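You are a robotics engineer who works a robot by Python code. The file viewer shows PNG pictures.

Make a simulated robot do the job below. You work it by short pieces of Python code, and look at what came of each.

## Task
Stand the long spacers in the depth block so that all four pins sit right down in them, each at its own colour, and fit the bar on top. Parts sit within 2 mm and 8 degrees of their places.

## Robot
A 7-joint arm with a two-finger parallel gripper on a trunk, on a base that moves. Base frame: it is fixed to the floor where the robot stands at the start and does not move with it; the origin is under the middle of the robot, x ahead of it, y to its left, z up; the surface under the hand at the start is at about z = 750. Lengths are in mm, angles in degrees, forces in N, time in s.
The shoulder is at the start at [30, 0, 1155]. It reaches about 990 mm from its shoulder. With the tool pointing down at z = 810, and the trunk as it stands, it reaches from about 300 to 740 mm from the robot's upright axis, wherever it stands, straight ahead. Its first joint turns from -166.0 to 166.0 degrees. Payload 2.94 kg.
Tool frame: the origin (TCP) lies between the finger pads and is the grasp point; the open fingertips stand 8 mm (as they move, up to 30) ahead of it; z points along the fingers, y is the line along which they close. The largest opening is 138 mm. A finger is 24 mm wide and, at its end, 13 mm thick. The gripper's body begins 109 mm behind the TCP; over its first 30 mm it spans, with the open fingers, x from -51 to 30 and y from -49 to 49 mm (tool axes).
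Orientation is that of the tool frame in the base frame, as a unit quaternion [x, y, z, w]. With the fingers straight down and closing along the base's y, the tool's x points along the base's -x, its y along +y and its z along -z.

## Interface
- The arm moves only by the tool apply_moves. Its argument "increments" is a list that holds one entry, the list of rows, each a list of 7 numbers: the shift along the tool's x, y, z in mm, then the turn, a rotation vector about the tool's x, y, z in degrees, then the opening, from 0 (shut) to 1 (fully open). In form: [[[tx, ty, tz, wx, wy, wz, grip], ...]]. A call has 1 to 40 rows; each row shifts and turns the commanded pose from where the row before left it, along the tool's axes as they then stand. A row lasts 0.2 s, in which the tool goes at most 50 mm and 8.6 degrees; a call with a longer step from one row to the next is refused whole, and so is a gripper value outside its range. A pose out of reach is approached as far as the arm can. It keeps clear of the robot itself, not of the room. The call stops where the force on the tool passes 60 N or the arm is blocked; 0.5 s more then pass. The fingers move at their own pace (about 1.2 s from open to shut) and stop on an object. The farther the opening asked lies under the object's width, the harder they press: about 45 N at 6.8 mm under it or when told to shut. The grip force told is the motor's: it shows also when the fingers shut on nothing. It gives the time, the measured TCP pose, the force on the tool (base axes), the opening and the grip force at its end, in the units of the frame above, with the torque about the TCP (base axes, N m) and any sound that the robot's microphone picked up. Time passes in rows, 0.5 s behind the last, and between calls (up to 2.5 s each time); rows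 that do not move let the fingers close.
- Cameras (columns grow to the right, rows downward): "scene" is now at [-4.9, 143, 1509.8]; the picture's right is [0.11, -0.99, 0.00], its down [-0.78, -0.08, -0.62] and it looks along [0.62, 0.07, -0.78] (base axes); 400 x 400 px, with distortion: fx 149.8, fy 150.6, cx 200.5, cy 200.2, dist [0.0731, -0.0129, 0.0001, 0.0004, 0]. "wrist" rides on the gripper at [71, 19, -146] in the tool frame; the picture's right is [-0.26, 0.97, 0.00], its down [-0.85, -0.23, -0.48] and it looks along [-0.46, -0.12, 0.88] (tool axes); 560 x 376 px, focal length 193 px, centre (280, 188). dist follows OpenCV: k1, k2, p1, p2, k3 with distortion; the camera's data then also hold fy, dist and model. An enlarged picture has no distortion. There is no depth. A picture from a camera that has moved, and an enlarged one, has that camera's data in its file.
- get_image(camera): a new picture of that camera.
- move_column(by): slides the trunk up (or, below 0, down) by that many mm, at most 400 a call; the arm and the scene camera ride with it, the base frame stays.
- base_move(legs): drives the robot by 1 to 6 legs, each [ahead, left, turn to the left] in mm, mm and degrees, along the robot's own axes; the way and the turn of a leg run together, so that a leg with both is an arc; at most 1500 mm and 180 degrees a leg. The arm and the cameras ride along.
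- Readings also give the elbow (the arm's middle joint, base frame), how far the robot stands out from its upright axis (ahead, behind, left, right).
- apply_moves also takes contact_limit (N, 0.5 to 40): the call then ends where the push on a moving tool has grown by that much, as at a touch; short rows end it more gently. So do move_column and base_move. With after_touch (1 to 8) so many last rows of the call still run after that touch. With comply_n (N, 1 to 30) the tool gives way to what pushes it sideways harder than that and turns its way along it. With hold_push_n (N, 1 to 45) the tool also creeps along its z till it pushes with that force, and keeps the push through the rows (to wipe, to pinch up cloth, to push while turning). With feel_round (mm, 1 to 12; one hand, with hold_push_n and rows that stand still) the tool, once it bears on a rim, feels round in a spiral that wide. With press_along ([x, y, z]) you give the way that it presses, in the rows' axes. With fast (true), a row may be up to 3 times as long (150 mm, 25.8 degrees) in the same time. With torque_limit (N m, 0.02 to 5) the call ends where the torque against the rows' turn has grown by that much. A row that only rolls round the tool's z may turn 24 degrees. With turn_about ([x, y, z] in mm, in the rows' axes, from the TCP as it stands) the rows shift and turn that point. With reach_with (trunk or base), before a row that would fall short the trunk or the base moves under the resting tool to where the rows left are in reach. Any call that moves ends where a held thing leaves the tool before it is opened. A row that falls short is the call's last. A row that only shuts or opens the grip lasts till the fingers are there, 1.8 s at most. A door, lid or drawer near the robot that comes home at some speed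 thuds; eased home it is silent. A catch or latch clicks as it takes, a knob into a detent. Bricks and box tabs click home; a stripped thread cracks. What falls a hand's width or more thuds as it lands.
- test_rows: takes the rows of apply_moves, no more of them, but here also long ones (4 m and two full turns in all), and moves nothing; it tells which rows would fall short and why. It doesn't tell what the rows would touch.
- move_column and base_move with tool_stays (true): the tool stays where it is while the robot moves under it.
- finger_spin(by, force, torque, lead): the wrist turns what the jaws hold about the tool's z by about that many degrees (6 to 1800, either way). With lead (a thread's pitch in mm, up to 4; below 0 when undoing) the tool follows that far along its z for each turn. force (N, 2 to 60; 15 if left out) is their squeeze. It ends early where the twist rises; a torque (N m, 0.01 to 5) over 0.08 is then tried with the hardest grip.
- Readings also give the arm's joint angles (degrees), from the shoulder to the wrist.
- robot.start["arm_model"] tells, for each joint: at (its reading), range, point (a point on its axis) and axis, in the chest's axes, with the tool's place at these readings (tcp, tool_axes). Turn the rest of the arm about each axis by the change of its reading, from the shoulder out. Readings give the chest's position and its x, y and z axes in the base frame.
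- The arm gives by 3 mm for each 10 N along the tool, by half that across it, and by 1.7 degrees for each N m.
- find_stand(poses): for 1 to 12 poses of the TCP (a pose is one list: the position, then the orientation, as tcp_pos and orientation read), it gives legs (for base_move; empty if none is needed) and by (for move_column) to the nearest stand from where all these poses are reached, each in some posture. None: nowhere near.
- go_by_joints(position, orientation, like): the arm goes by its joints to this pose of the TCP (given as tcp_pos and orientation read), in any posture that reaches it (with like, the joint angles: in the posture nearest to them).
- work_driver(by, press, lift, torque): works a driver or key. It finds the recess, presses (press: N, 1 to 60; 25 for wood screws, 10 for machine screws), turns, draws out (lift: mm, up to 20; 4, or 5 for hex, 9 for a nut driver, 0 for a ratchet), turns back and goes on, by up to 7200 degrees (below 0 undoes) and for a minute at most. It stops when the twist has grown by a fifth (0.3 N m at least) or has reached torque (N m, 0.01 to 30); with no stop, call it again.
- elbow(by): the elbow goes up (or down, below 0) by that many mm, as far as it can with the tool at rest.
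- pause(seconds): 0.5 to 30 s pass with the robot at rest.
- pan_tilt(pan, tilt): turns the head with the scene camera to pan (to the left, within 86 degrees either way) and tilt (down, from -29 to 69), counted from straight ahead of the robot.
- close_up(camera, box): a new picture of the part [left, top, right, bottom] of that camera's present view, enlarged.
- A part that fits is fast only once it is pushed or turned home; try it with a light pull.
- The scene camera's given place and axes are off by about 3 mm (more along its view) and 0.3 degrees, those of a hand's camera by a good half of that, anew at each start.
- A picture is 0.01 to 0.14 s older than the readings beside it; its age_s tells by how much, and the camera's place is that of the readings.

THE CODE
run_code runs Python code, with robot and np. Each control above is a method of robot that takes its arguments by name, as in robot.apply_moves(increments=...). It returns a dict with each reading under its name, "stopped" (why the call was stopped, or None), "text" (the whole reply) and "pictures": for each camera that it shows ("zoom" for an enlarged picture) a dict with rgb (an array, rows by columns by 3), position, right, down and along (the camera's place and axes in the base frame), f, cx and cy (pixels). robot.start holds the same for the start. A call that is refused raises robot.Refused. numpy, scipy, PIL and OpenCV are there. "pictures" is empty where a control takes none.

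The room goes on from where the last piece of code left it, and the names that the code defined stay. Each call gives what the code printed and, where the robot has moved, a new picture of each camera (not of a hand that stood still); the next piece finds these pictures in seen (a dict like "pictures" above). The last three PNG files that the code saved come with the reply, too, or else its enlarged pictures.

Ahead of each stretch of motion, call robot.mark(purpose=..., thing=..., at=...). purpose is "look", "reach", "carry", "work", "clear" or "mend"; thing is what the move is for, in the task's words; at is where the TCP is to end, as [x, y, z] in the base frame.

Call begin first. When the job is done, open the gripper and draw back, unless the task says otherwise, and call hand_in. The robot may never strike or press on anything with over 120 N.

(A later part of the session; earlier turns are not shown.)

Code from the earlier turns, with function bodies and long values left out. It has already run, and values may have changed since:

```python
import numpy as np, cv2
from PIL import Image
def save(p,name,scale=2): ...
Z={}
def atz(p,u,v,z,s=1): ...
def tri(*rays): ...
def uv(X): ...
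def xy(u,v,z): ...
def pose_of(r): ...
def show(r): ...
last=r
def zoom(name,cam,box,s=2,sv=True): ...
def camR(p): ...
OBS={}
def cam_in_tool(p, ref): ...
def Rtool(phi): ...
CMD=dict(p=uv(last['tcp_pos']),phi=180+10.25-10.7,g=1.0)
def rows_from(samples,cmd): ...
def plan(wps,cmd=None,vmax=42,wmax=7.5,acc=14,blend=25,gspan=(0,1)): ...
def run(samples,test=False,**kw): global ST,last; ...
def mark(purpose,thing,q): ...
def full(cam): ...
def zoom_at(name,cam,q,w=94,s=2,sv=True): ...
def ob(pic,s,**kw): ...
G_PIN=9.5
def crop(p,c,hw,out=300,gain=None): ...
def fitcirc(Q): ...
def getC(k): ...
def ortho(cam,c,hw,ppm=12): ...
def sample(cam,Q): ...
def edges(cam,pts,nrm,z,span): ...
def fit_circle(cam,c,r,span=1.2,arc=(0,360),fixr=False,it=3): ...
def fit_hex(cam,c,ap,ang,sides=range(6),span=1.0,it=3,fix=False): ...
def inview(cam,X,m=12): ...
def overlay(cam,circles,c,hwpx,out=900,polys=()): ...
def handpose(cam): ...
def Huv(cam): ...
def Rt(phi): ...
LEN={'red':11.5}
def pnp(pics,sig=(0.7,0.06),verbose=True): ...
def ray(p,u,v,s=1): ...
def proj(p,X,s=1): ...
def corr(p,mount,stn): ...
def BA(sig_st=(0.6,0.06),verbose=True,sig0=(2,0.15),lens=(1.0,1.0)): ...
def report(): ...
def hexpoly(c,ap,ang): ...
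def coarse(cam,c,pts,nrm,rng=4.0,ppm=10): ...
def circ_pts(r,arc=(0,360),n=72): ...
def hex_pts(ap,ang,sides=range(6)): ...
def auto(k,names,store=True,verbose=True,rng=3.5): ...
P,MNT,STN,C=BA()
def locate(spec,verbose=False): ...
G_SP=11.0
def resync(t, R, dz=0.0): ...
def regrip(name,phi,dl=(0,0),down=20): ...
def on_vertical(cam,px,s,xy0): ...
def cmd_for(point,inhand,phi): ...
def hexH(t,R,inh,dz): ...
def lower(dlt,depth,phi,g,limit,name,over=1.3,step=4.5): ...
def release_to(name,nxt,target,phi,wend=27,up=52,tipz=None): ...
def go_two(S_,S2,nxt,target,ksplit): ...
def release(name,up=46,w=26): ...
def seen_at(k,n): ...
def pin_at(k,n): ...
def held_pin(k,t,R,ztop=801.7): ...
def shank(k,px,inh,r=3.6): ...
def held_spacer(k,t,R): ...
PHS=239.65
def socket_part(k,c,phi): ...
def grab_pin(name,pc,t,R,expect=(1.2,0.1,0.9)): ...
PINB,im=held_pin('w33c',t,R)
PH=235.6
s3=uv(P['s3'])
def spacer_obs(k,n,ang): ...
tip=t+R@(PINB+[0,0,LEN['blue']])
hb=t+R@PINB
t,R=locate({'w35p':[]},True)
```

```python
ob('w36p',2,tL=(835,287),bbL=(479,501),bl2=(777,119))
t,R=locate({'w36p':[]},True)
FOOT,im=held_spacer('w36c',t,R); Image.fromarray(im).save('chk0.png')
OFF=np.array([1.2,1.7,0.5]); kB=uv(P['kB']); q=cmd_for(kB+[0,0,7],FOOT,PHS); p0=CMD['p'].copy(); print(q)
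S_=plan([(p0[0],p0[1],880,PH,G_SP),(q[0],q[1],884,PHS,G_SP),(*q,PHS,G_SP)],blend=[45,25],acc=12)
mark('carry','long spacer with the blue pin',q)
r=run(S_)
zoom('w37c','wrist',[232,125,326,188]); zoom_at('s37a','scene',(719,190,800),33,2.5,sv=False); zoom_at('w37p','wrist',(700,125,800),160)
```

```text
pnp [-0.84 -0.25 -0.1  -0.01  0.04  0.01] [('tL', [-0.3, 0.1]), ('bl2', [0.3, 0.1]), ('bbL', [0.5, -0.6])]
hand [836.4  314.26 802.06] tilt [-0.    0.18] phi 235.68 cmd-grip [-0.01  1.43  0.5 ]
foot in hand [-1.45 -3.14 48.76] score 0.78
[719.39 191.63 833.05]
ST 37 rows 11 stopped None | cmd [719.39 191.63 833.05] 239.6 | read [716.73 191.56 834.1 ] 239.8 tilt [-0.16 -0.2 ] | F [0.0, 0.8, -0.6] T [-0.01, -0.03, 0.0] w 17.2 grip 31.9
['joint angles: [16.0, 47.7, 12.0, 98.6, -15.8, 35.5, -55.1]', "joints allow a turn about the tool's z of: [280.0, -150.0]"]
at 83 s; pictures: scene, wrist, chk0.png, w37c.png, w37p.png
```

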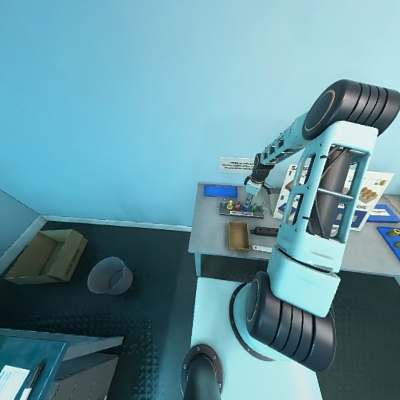

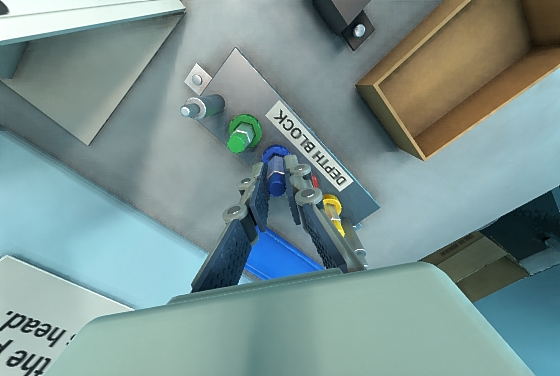

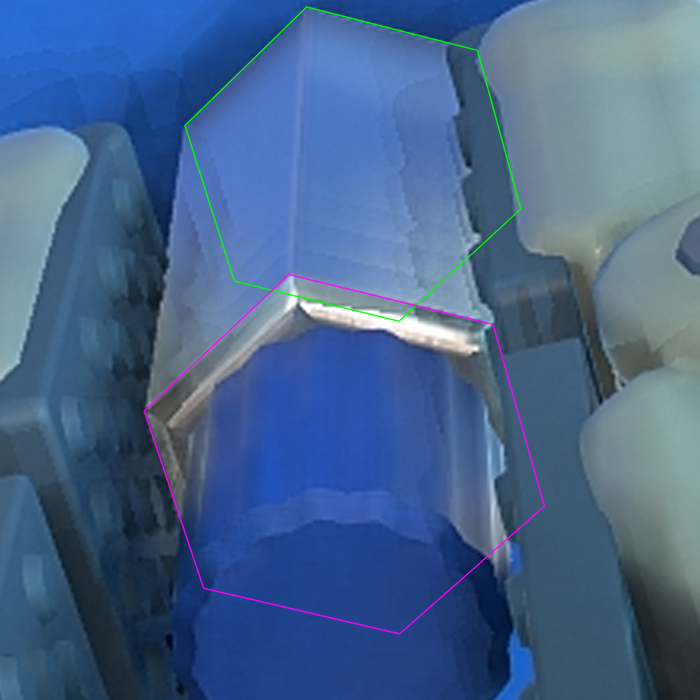

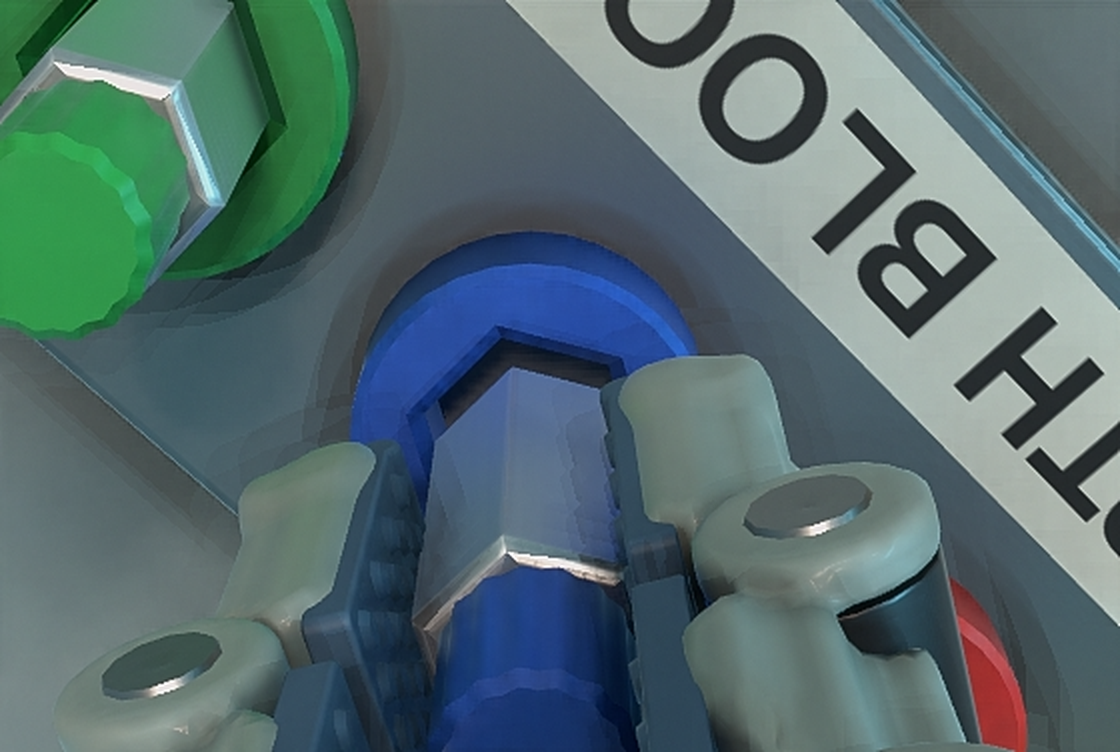

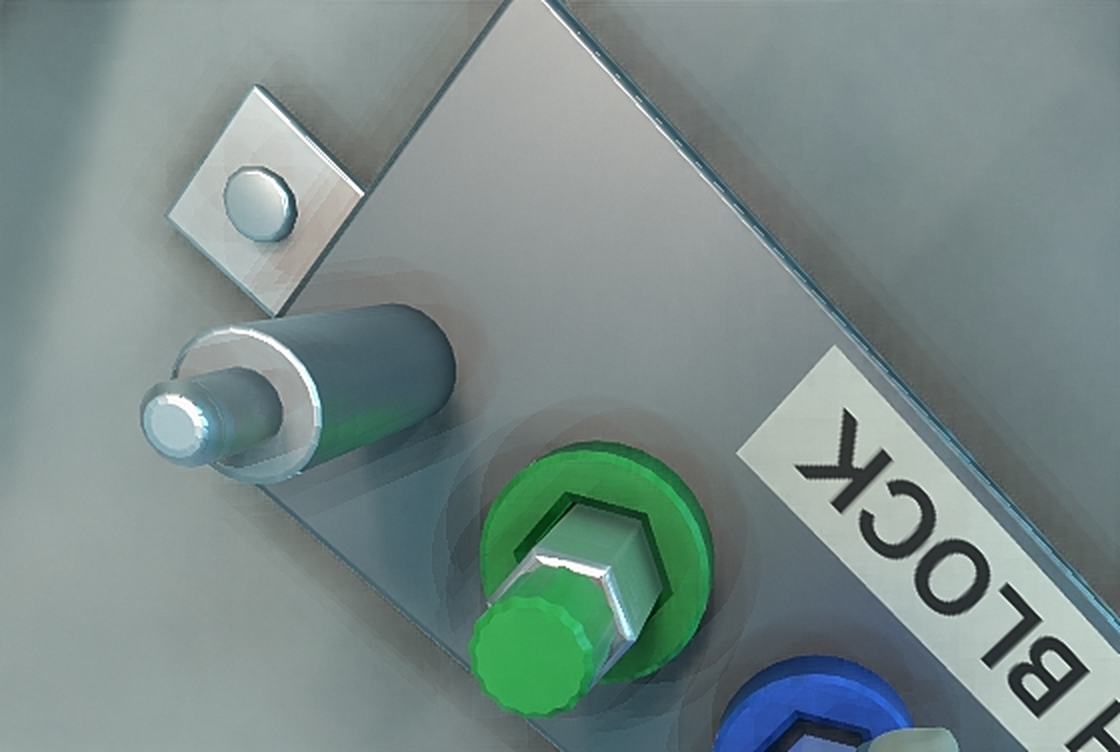

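```python
ob('w37p',2,tR=(172,425),bbR=(257,203),lb2=(736,453),lb3=(835,344))
t,R=locate({'w37p':[]},True)
kk=socket_part('w37c',kB,PHS); foot=t+R@FOOT; print('foot',foot,'socket',kB,'corr',kB[:2]-foot[:2],kk[:2]-foot[:2])
Image.fromarray(overlay(C['w37c'],[(*kk,16.25,(0,255,255))],kB,110,800,[(hexpoly(kk,10.4,-0.35),(255,255,0)),(hexH(t,R,FOOT,-1.1),(255,0,255))])).save('chk.png')
```

```text
pnp [-1.78  0.05 -1.9  -0.02  0.01 -0.01] [('tR', [1.5, -0.1]), ('lb2', [-0.6, 0.1]), ('lb3', [-0.3, 0.1]), ('bbR', [-0.5, -0.6])]
hand [713.84 190.29 832.35] tilt [-0.29 -0.23] phi 239.64 cmd-grip [2.29 1.51 0.72]
socket seen [718.57 189.67 776.79] score 0.58
foot [717.03 189.76 783.57] socket [718.37 189.77 776.79] corr [1.34 0.01] [ 1.54 -0.09]
at 83 s; pictures: chk.png
```

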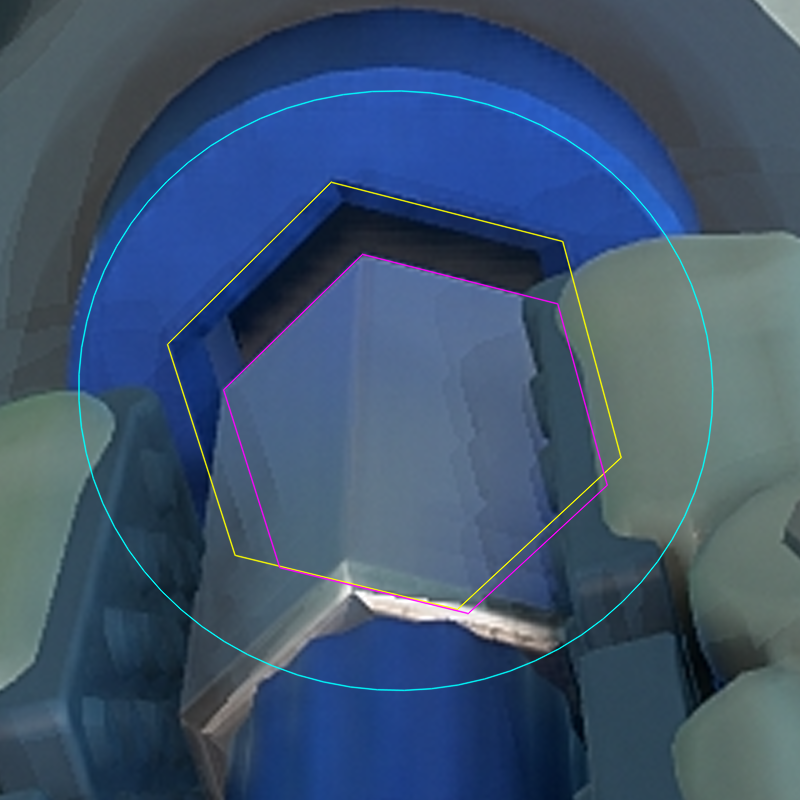

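```python
r=lower((0.6,-0.2),foot[2]-765.0,PHS,G_SP,6,'long spacer with the blue pin',over=1.8)
zoom('w38c','wrist',[232,135,326,198]); zoom_at('w38p','wrist',(700,125,800),180)
```

```text
ST 38 rows 8 stopped None | cmd [719.99 191.43 812.68] 239.7 | read [718.7  190.17 814.8 ] 239.6 tilt [ 0.15 -0.06] | F [-0.1, -1.1, 0.3] T [-0.02, 0.02, -0.03] w 17.2 grip 32.3
['joint angles: [15.6, 50.1, 11.4, 98.1, -16.3, 33.2, -54.8]', "joints allow a turn about the tool's z of: [280.0, -150.0]"]
at 85 s; pictures: scene, wrist, w38c.png, w38p.png
```

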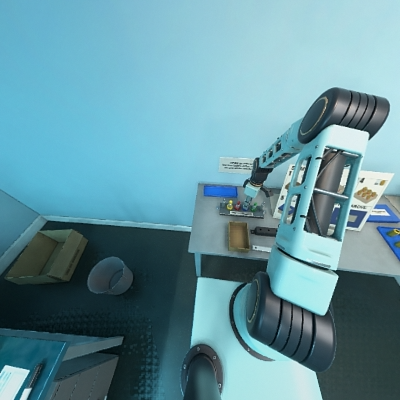

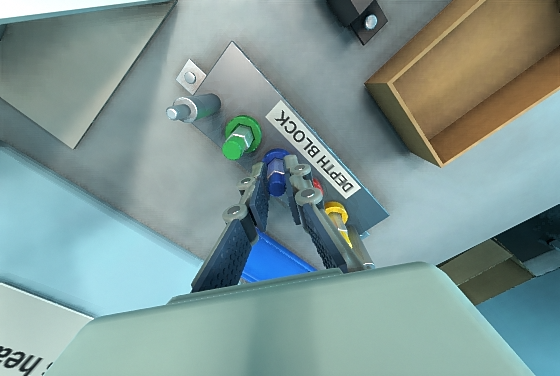

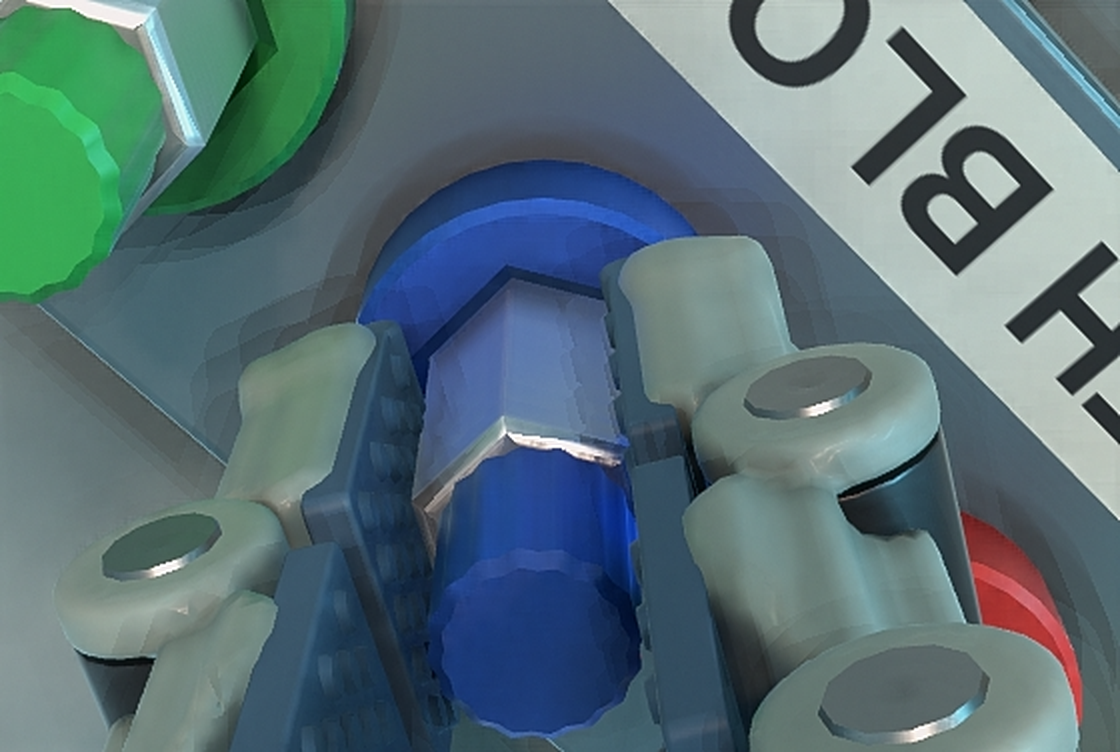

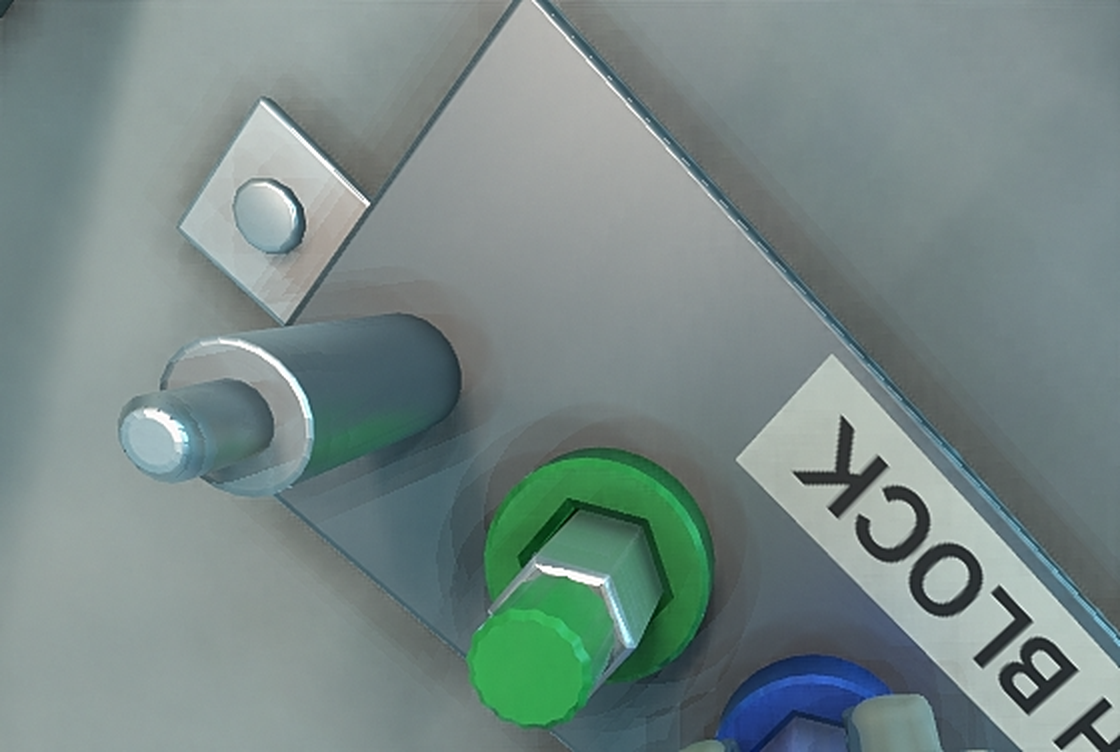

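```python
ob('w38p',2,tR=(150,438),bbR=(266,215),lb2=(736,460),lb3=(833,353))
t,R=locate({'w38p':[]},True); print('foot',t+R@FOOT)
ob('w20c',2,tR=(90,411)); ob('w21c',2,tR=(132,395),lb2=(812,216),lb3=(976,62))
def tri_uv(obs): X,e_=tri(*[ray(C[k],u_+.5,v_+.5,2) for k,(u_,v_) in obs.items()]); return uv(X),e_
print('tR',tri_uv(dict(w20c=(90,411),w21c=(132,395),w37p=(172,425),w38p=(150,438),e=(256,531))))
print('shR',tri_uv(dict(w20c=(136,320),w21c=(190,295),w37p=(247,405),w38p=(237,416),e=(238,503))))
print('tL',tri_uv(dict(w6p=(870,452),w34p=(692,325),w35p=(756,320),w36p=(835,287),w5k=(932,103),w1b=(898,429))))
print('shL',tri_uv(dict(w6p=(708,430),w34p=(613,336),w35p=(636,334),w36p=(679,308),w5k=(954,129),w1b=(897,387))))
for k in ('w20c','w21c','w37p','w38p'): print(k,'tR at 841.2',uv(atz(C[k],*OBS['tR'][k],841.2)))
bL,bR=uv(P['barL']),uv(P['barR']); print(bL,bR,np.linalg.norm(bL-bR),np.degrees(np.arctan2(*(bR-bL)[:2][::-1]))%360,[uv(P[n]) for n in('bc1','bc2','bc3','bc4')])
print('table z',on_vertical(C['w1r'],(1078,297),2,uv(P['bc1'])[:2]),on_vertical(C['w13b'],(232,263),1,uv(P['bc1'])[:2]))
```

```text
pnp [-2.27 -0.34 -1.66 -0.06  0.04 -0.  ] [('tR', [1.1, 1.0]), ('lb2', [-0.7, -0.5]), ('lb3', [-0.3, -0.3]), ('bbR', [-0.1, -1.6])]
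hand [715.53 190.22 812.34] tilt [ 0.19 -0.2 ] phi 239.67 cmd-grip [1.2  1.38 0.33]
foot [719.14 189.72 763.6 ]
tR (array([717.93, 104.73, 840.8 ]), [0.3, 0.4, 0.1, 0.2, 0.2])
shR (array([717.45, 104.92, 823.9 ]), [0.1, 0.3, 0.2, 0.3, 0.3])
tL (array([718.59, 320.96, 841.2 ]), [0.1, 0.1, 0.2, 0.1, 0.4, 0.3])
shL (array([718.47, 320.88, 822.9 ]), [0.1, 0.1, 0.1, 0.2, 0.3, 0.3])
w20c tR at 841.2 [717.76 105.02 841.2 ]
w21c tR at 841.2 [718.15 104.56 841.2 ]
w37p tR at 841.2 [717.76 104.78 841.2 ]
w38p tR at 841.2 [717.54 104.74 841.2 ]
[488.5  158.05 760.47] [476.6  -57.8  760.47] 216.1857064278765 266.84557492824797 [array([500.09, 171.12, 760.47]), array([478.74, 172.38, 760.47]), array([486.53, -71.83, 760.47]), array([465.25, -70.49, 760.47])]
table z [500.14 171.1  750.03] [499.68 171.04 749.85]
at 85 s; pictures: none, as the robot has not moved
```

```python
release('long spacer with the blue pin',up=52)
TR=np.array([717.7,104.85,841.0]); TL=np.array([718.55,320.93,841.0]); P['tR']=xy(*TR); P['tL']=xy(*TL)
bc=(bL+bR)/2; PHB=266.95; OFF=np.array([1.3,0.3,0.5])
BAR=np.array([-1.5,-3.05,28+2.0-10.4])  # bar's top centre in the hand when the tips are 2 mm over the table
q=cmd_for(bc+[0,0,20],BAR,PHB); p0=CMD['p'].copy(); print(q)
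S_=plan([(p0[0]-40,p0[1]-22,p0[2]+10,243,29),(q[0]+8,q[1]+5,q[2]+50,PHB,38),(*q,PHB,38)],blend=[25,35],acc=12)
print(run(S_,test=True))
mark('reach','bar',q)
r=run(S_)
zoom('w40c','wrist',[225,125,335,199]); zoom_at('s40a','scene',(719,213,800),50,2.5); zoom_at('w40r','wrist',bR,94)
```

```text
ST 39 rows 5 stopped None | cmd [719.99 191.43 864.68] 239.6 | read [722.11 189.32 866.1 ] 239.7 tilt [ 0.2  -0.16] | F [-0.3, 0.4, 0.3] T [-0.01, -0.02, 0.0] w 26.2 grip 0.1
['joint angles: [17.0, 44.3, 13.1, 98.7, -15.0, 38.5, -55.9]', "joints allow a turn about the tool's z of: [280.0, -150.0]"]
[483.7   50.43 800.57]
every row is in reach
ST 40 rows 12 stopped None | cmd [483.7   50.43 800.57] 267.0 | read [484.    50.01 799.5 ] 266.8 tilt [-0.23  0.11] | F [0.4, 0.4, -0.6] T [-0.05, 0.03, -0.01] w 37.0 grip 0.1
['joint angles: [45.6, 39.8, 9.4, 131.4, -32.8, 11.1, -93.2]', "joints allow a turn about the tool's z of: [360.0, -110.0]"]
at 89 s; pictures: scene, wrist, w40c.png, s40a.png, w40r.png
```

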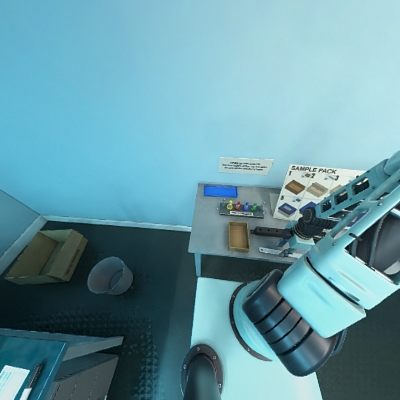

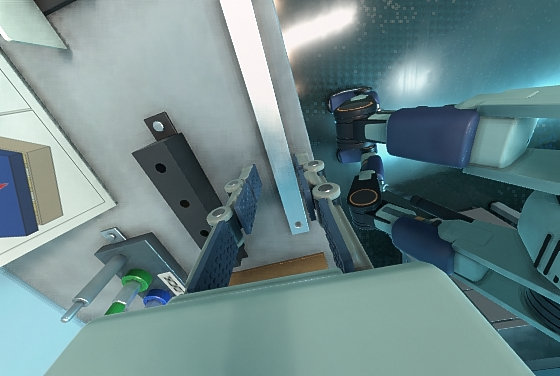

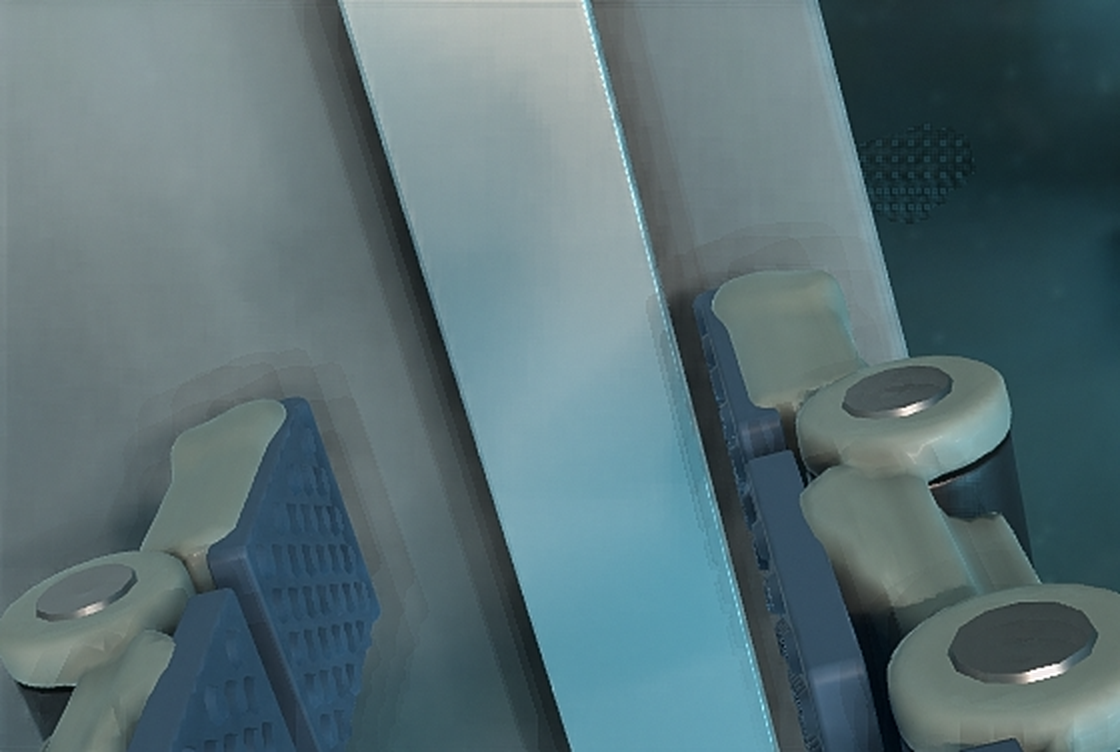

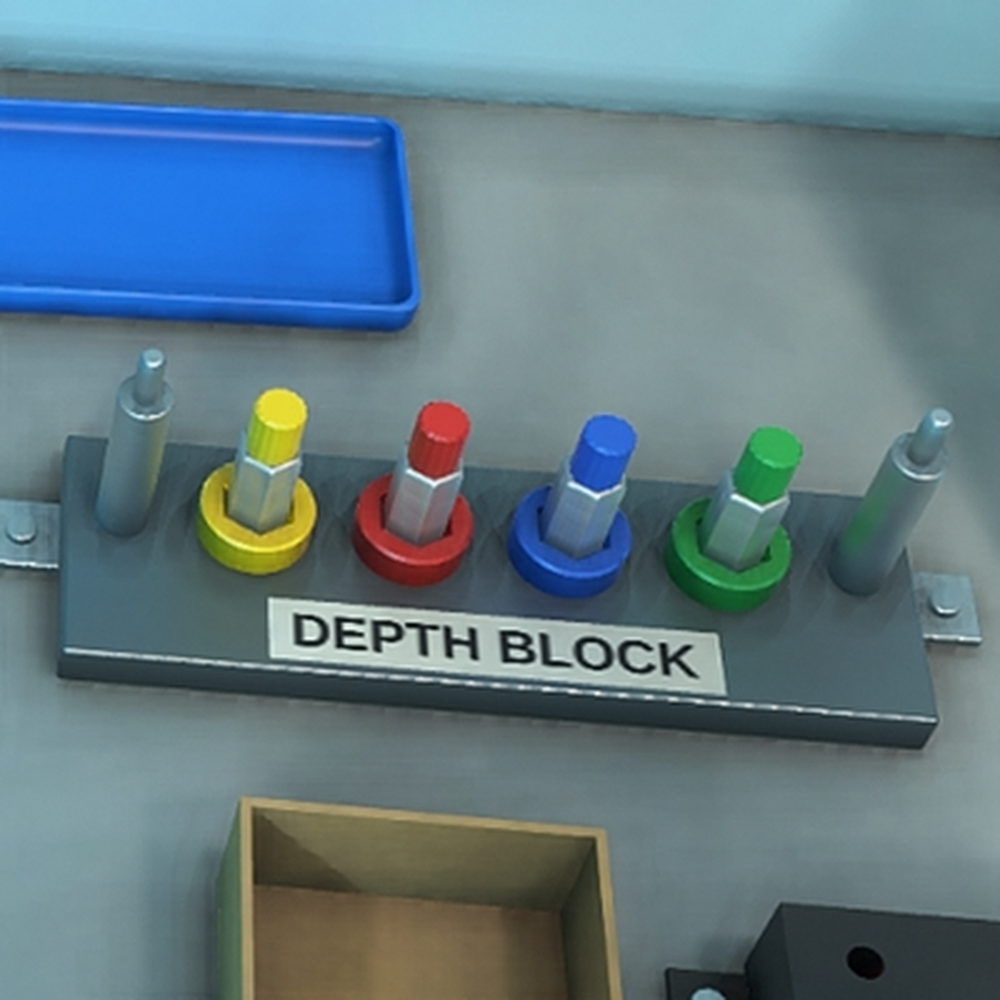

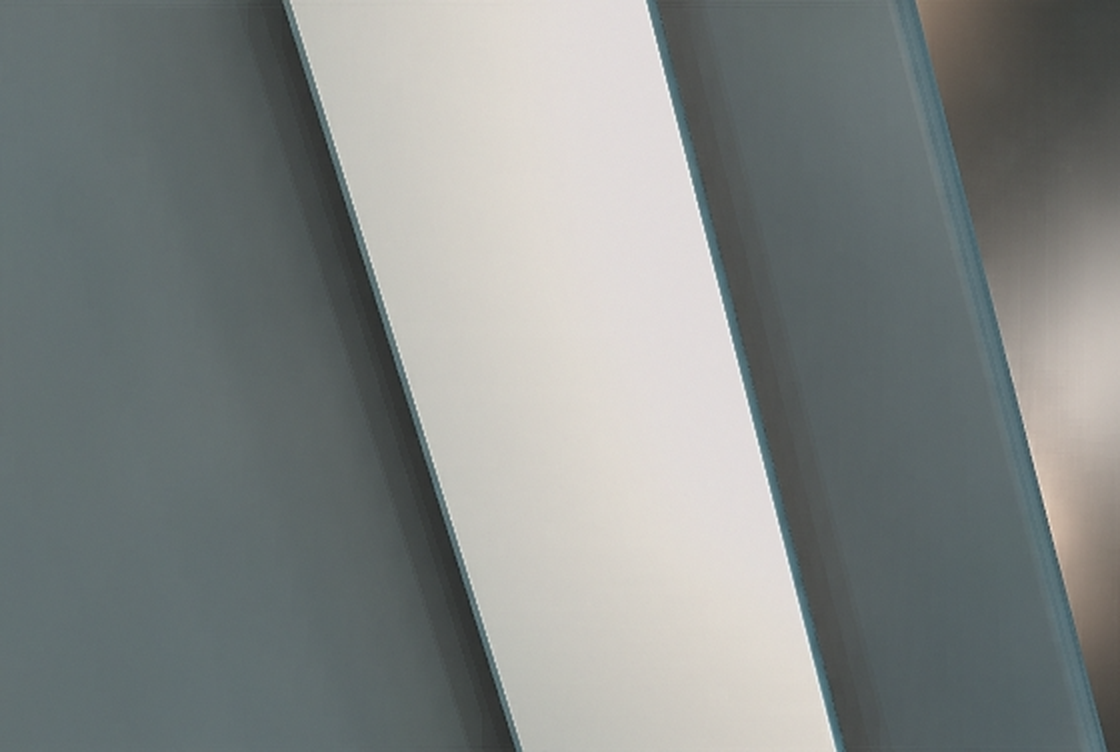

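```python
print(last['text'])
zoom_at('s40b','scene',(482,80,760),60,2.5); zoom('w40l','wrist',[250,190,344,253]); zoom('w40f','wrist',[0,0,560,376],2)
cam=getC('w40l'); print(proj(full('wrist'),P['barL']),proj(full('wrist'),P['barR']),proj(full('wrist'),P['hR']))
print(uv(atz(full('wrist'),298.5,224.5,760.47)))
```

```text
clock: 89.1
tcp_pos: [466.3, 139.0, 799.5]
orientation: [0.752, -0.659, -0.002, 0.001]
wrist_force: [0.4, 0.4, -0.6]
wrist_torque: [-0.05, 0.03, -0.01]
width: 37.0
finger_force: 0.1
joint angles: [45.6, 39.8, 9.4, 131.4, -32.8, 11.1, -93.2]
elbow: [371.4, 150.2, 1412.8]
joints allow a turn about the tool's z of: [360.0, -110.0]
trunk travel left (down, up): [-375.0, 79.0]
robot x, y, heading: [130.0, 287.1, 10.4]
stands out: [354.0, 283.0, 283.0, 303.0]
chest position: [129.4, 287.9, 1154.7]
chest axes: [[0.9841, 0.1774, -0.0001], [-0.1774, 0.9841, 0.0], [0.0001, 0.0, 1.0]]
head pan, tilt: [6.1, 51.6]
[303.59 241.77] [245.03  39.  ] [225.27 256.97]
[487.02 128.95 760.47]
at 89 s; pictures: s40b.png, w40l.png, w40f.png
```

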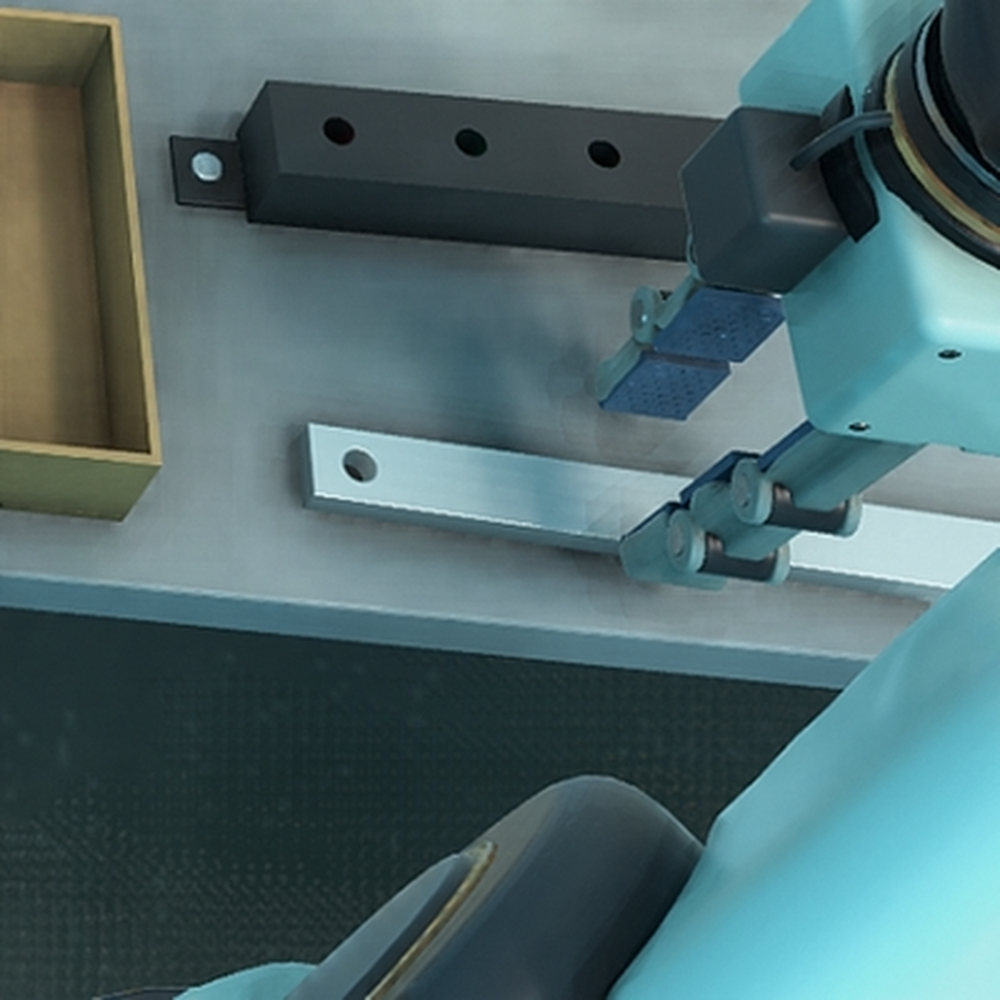

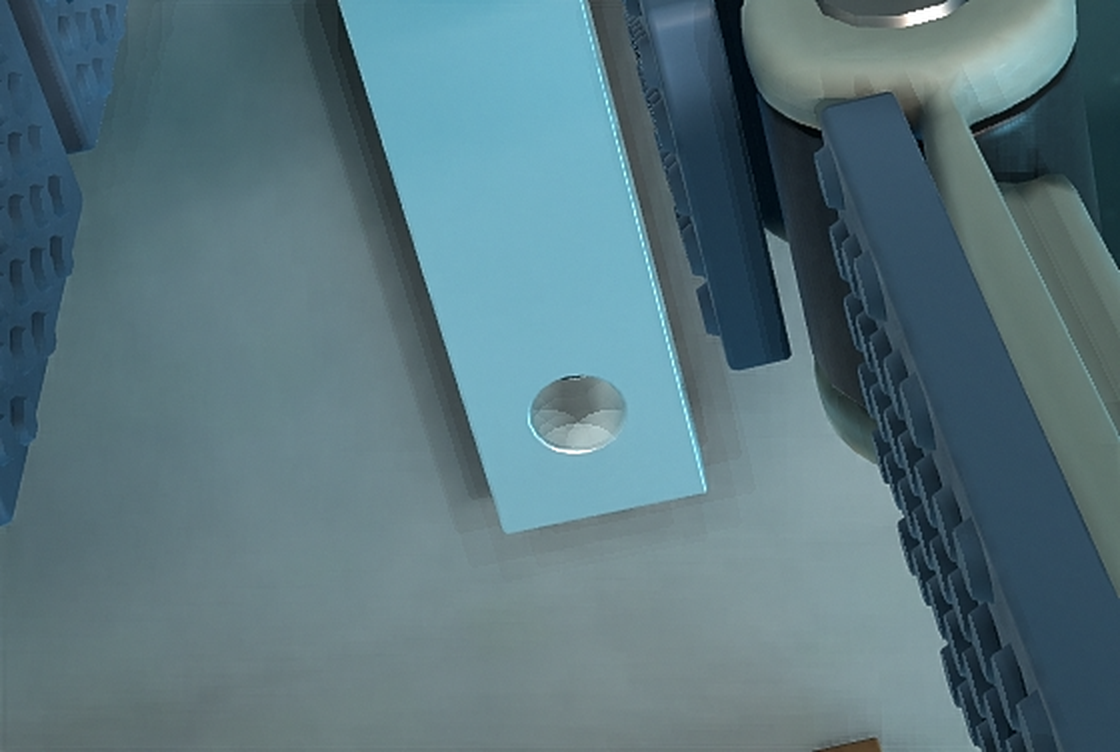

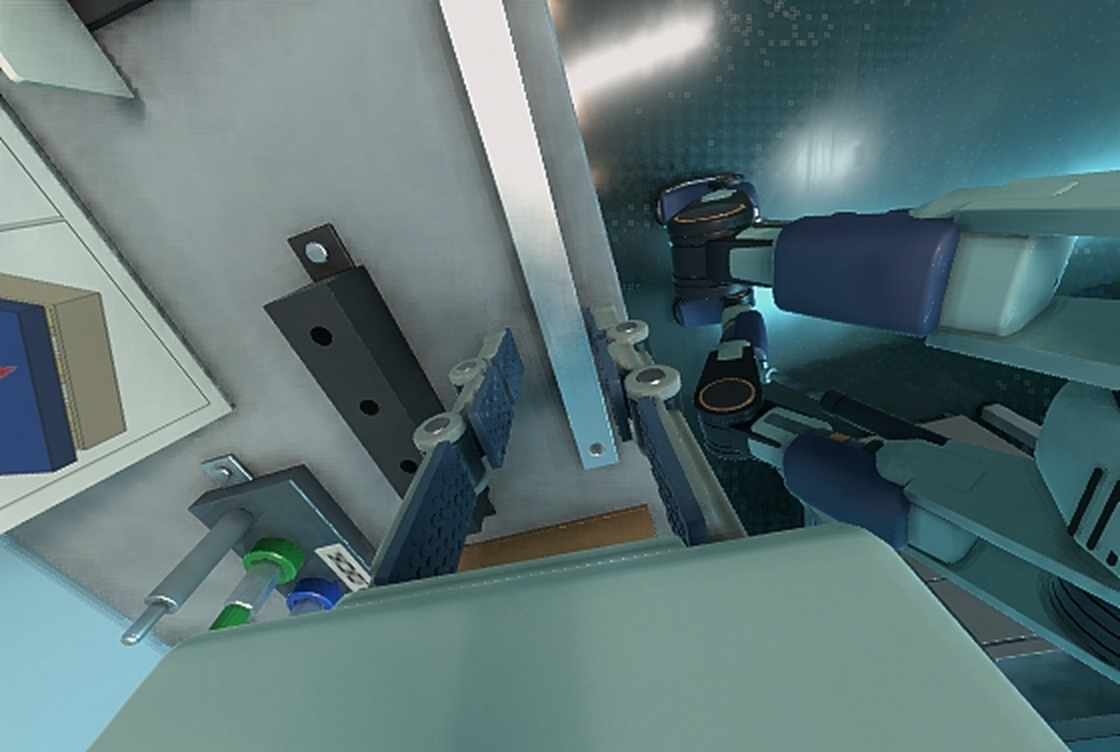

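```python
p=zoom_at('s40h','scene',(482,40,880),80,2.5,sv=False); cam=getC('s40h')
im=np.array(Image.fromarray(p['rgb']).resize((1000,1000),Image.LANCZOS))
t_,R_=pose_of(last)
def pt(X): return tuple(int(x) for x in proj(cam,X,2.5))
cv2.circle(im,pt(full('wrist')['position']),8,(255,0,0),2); cv2.circle(im,pt(t_),6,(255,255,0),2)
for z_ in (-109,-180):
    Q=[pt(t_+R_@np.array([x,y,z_])) for x,y in((-51,-49),(30,-49),(30,49),(-51,49))]; cv2.polylines(im,[np.array(Q)],True,(255,0,255),1)
cv2.circle(im,pt(P['barL']),5,(0,255,0),2)
Image.fromarray(im).save('chk.png')
import os,glob
print(sorted(glob.glob('*.png'))[-60:])
print([k for k in Z if k.startswith('full_scene')])
ims=[]
for k in [k for k in Z if k.startswith('full_scene')][-12:]:
    ims.append(cv2.putText(cv2.resize(Z[k]['rgb'][195:275,220:330],None,fx=3,fy=3,interpolation=cv2.INTER_CUBIC),k[10:],(5,25),0,0.8,(255,0,0),2))
Image.fromarray(np.vstack([np.hstack(ims[j:j+4]) for j in (0,4,8)])).save('hist.png')
```

```text
['w13c.png', 'w14c.png', 'w15c.png', 'w16c.png', 'w16s.png', 'w18c.png', 'w19c.png', 'w1b.png', 'w1p.png', 'w1r.png', 'w1s.png', 'w1t.png', 'w20c.png', 'w21c.png', 'w23c.png', 'w25c.png', 'w26c.png', 'w27c.png', 'w2a.png', 'w2b.png', 'w2c.png', 'w2d.png', 'w2e.png', 'w30c.png', 'w32c.png', 'w34c.png', 'w34p.png', 'w35c.png', 'w35p.png', 'w36p.png', 'w37c.png', 'w37p.png', 'w38c.png', 'w38p.png', 'w3c.png', 'w40c.png', 'w40f.png', 'w40l.png', 'w40r.png', 'w4c.png', 'w4z.png', 'w5k.png', 'w5t.png', 'w6c.png', 'w6k.png', 'w6p.png', 'w8c.png', 'w9c.png', 'za.png', 'zb.png', 'zc.png', 'zd.png', 'ze.png', 'zf.png', 'zg.png', 'zh.png', 'zi.png', 'zj.png', 'zk.png', 'zl.png']
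['full_scene3', 'full_scene4', 'full_scene5', 'full_scene6', 'full_scene8', 'full_scene9', 'full_scene10', 'full_scene11', 'full_scene13', 'full_scene15', 'full_scene16', 'full_scene18', 'full_scene20', 'full_scene21', 'full_scene23', 'full_scene25', 'full_scene26', 'full_scene27', 'full_scene29', 'full_scene32', 'full_scene34', 'full_scene35', 'full_scene37', 'full_scene40']
at 89 s; pictures: chk.png, hist.png
```

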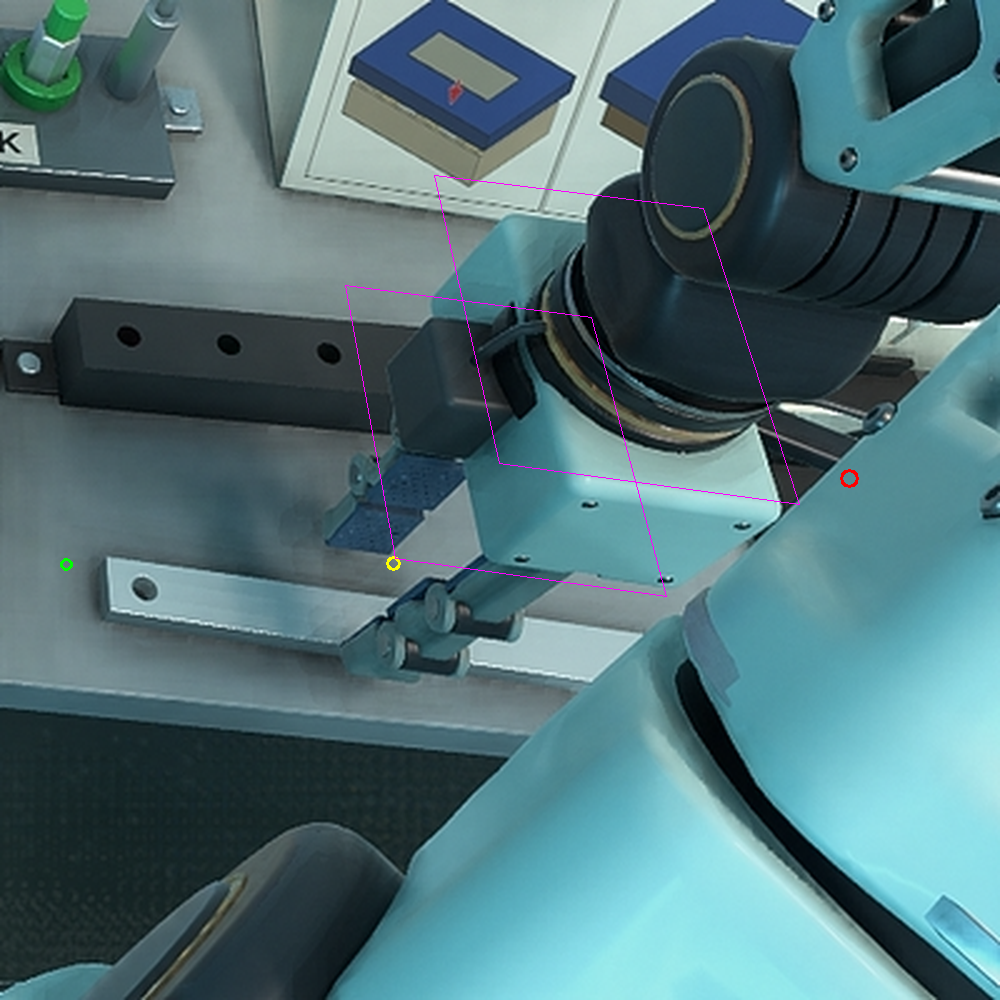

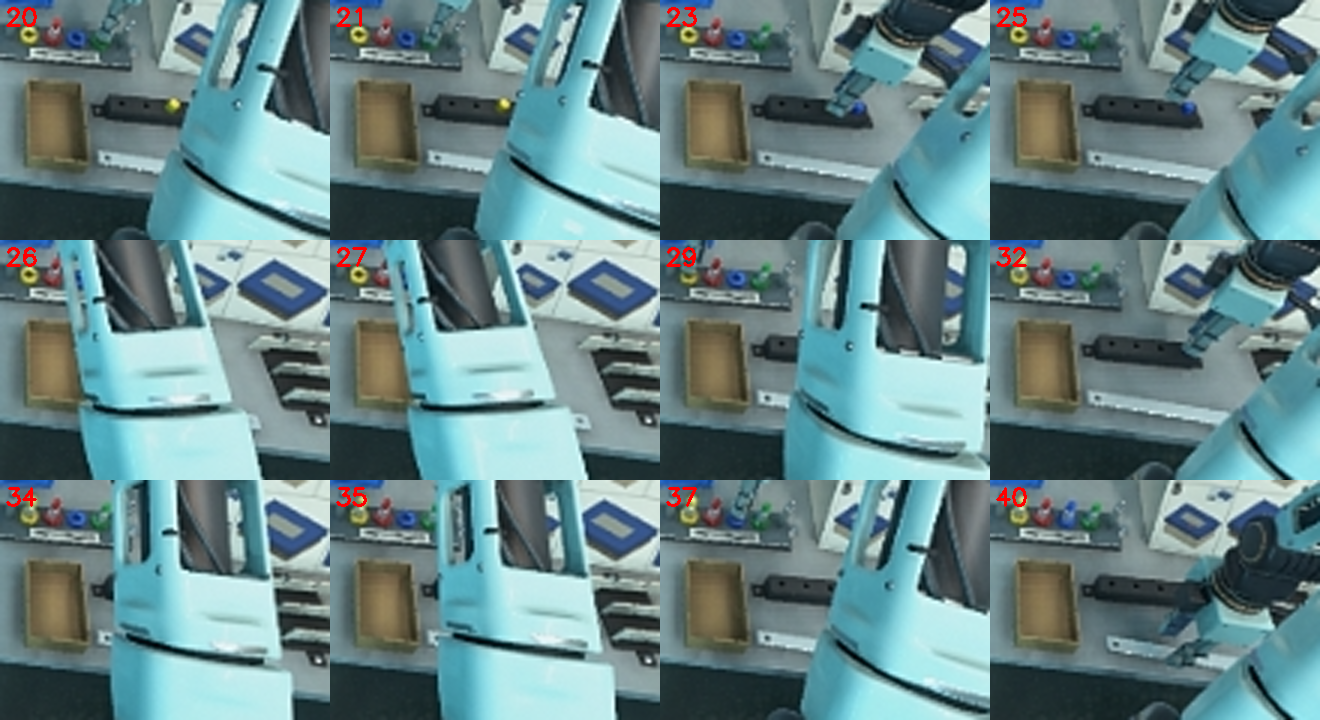

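```python
for n in ('barL','barR','bc1','bc2','bc3','bc4'): OBS[n+'_old']=OBS.pop(n); P[n+'_old']=P[n].copy()
zoom('w40k','wrist',[115,105,225,179])
zoom('w40t','wrist',[50,215,180,330])
```

```text
at 89 s; pictures: w40k.png, w40t.png
```

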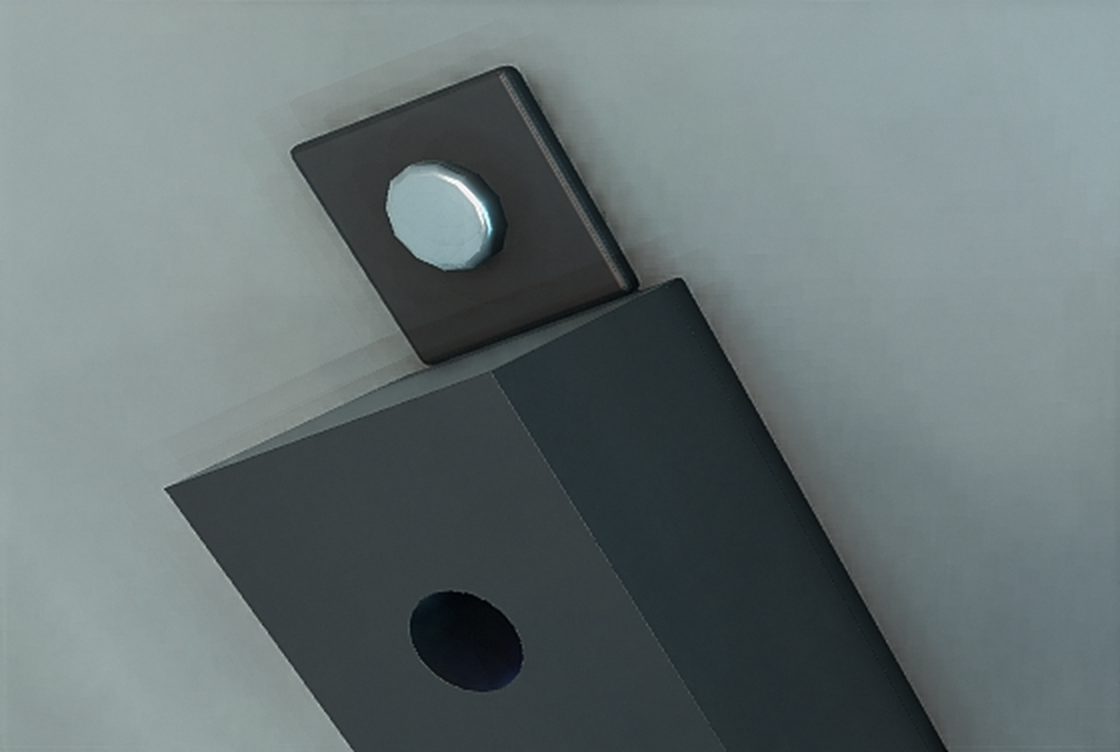

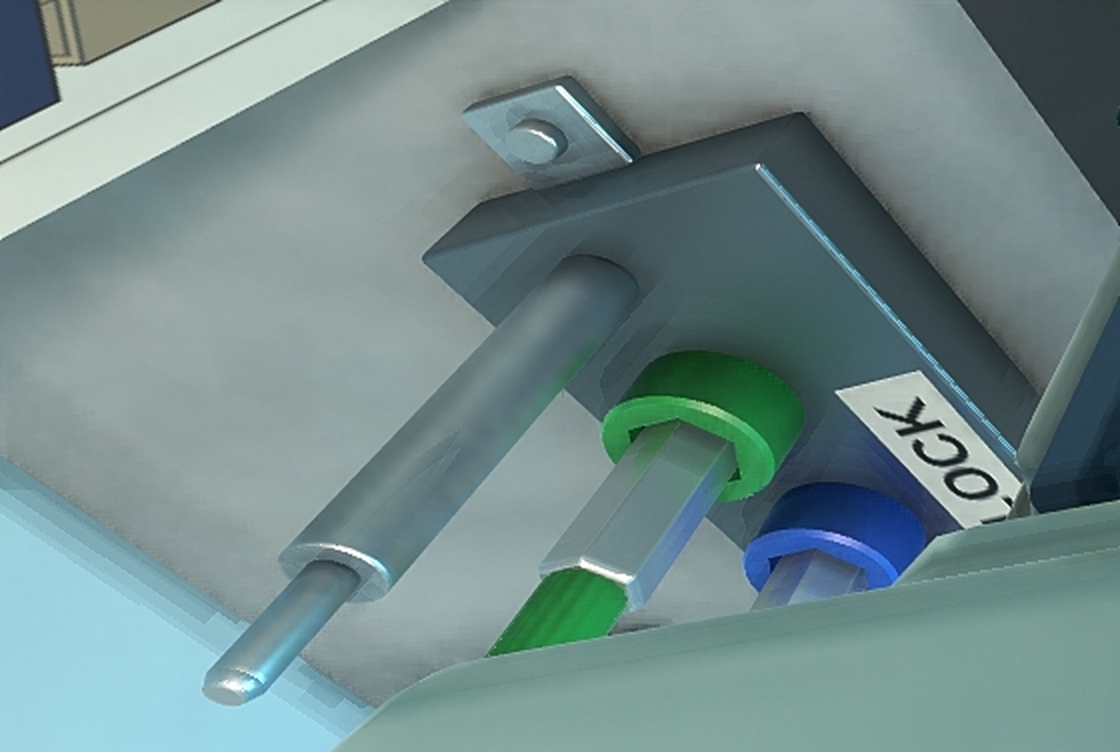

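```python
ob('w40k',2,rbR=(436,217),rk1=(164,488),rk2=(492,372)); ob('w40t',2,bl1=(758,167),lb2=(835,391),lb3=(919,370),tR=(227,693),bbR=(533,146))
t,R=locate({'w40k':[],'w40t':[]},True)
ZB=760.4
h0=uv(atz(C['w40l'],578,414,ZB,2)); hL,rr,e_,ni=fit_circle(C['w40l'],h0,4.95,span=0.6); print('hole L',hL,rr,e_)
def bar_edges(k,hL,ang,srange,z=ZB-0.5,half=11.0,span=1.5):
    a_=np.radians(ang); d_=np.array([np.cos(a_),np.sin(a_)]); n_=np.array([-d_[1],d_[0]]); out=[]
    ss=np.linspace(*srange,12)
    for sg in (1,-1):
        pts=hL[:2]+ss[:,None]*d_+sg*half*n_; E,w=edges(C[k],pts,np.tile(sg*n_,(12,1)),z,span); out.append((E-hL[:2])@n_)
    return ss,np.array(out)
for k,sr in (('w40l',(-10,50)),('w40c',(75,120)),('w40r',(165,200))):
    ss,o_=bar_edges(k,hL,266.85,sr); print(k,'centre offset',np.round(np.median(o_.mean(0)),2),'width',np.round(np.median(o_[0]-o_[1]),2),np.round(o_.mean(0),1))
```

```text
pnp [-2.91 -0.08 -0.52 -0.03  0.06  0.06] [('rbR', [-0.2, -2.2]), ('rk1', [0.1, 0.2]), ('rk2', [-0.0, 0.6]), ('tR', [1.0, 0.0]), ('bl1', [-1.5, -0.2]), ('lb2', [-0.5, 0.9]), ('lb3', [0.6, 1.1]), ('bbR', [1.3, -0.7])]
hand [479.18  48.53 798.84] tilt [-0.23  0.04] phi 266.80 cmd-grip [1.54 0.57 1.74]
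hole L [481.72 128.69 760.4 ] 4.90834383818703 0.038164755573761866
w40l centre offset 0.03 width 22.08 [ 0.1  0.2  0.2  0.2 -0.  -0.1 -0.1 -0.1 -0.1  0.1 -0.1  0.7]
w40c centre offset -0.08 width 21.84 [-0.2 -0.3 -0.3 -0.3 -0.  -0.  -0.1 -0.1 -0.1 -0.1 -0.1  0.6]
w40r centre offset -0.42 width 21.22 [-0.7 -0.7 -0.4 -0.4 -0.4 -0.4 -0.4 -0.4 -0.4 -0.4 -0.4 -0.5]
at 89 s; pictures: none, as the robot has not moved
```

```python
ang=266.75; dv=np.array([np.cos(np.radians(ang)),np.sin(np.radians(ang)),0]); bc=hL+dv*108.1; hRr=hL+dv*216.2
P['barL']=xy(*hL); P['barR']=xy(*hRr); OBS['barL']={}; OBS['barR']={}
g_=t+R@np.array([-1.5,-3.05,0]); dl=np.array([bc[0]-g_[0],bc[1]-g_[1],780.4-t[2]-0.4]); print(bc,dl)
p0=CMD['p'].copy(); q=p0+dl; PHB=266.9
S_=[(p0+dl*[.25,.22,.02],PHB,37/138),(p0+dl*[.7,.62,.15],PHB,36/138),(p0+dl*[.97,.92,.45],PHB,35/138),(p0+dl*[1,1,.8],PHB,33/138),(q,PHB,32/138),(q,PHB,14/138)]
print(run(S_,test=True)); G_BAR=14
mark('mend','bar',q)
r=run(S_)
zoom('w41c','wrist',[225,125,335,199]); zoom_at('w41r','wrist',hRr,110); zoom('w41k','wrist',[95,120,225,207])
```

```text
[475.6   20.76 760.4 ] [ -6.71 -29.09 -18.84]
every row is in reach
ST 41 rows 6 stopped None | cmd [476.99  21.34 781.73] 266.9 | read [477.27  20.85 781.1 ] 266.8 tilt [-0.23  0.11] | F [0.1, -0.7, 0.0] T [-0.21, -0.02, 0.0] w 21.9 grip 44.2
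['joint angles: [49.2, 43.6, 8.7, 128.2, -34.7, 10.5, -95.9]', "joints allow a turn about the tool's z of: [360.0, -110.0]"]
at 92 s; pictures: scene, wrist, w41c.png, w41r.png, w41k.png
```

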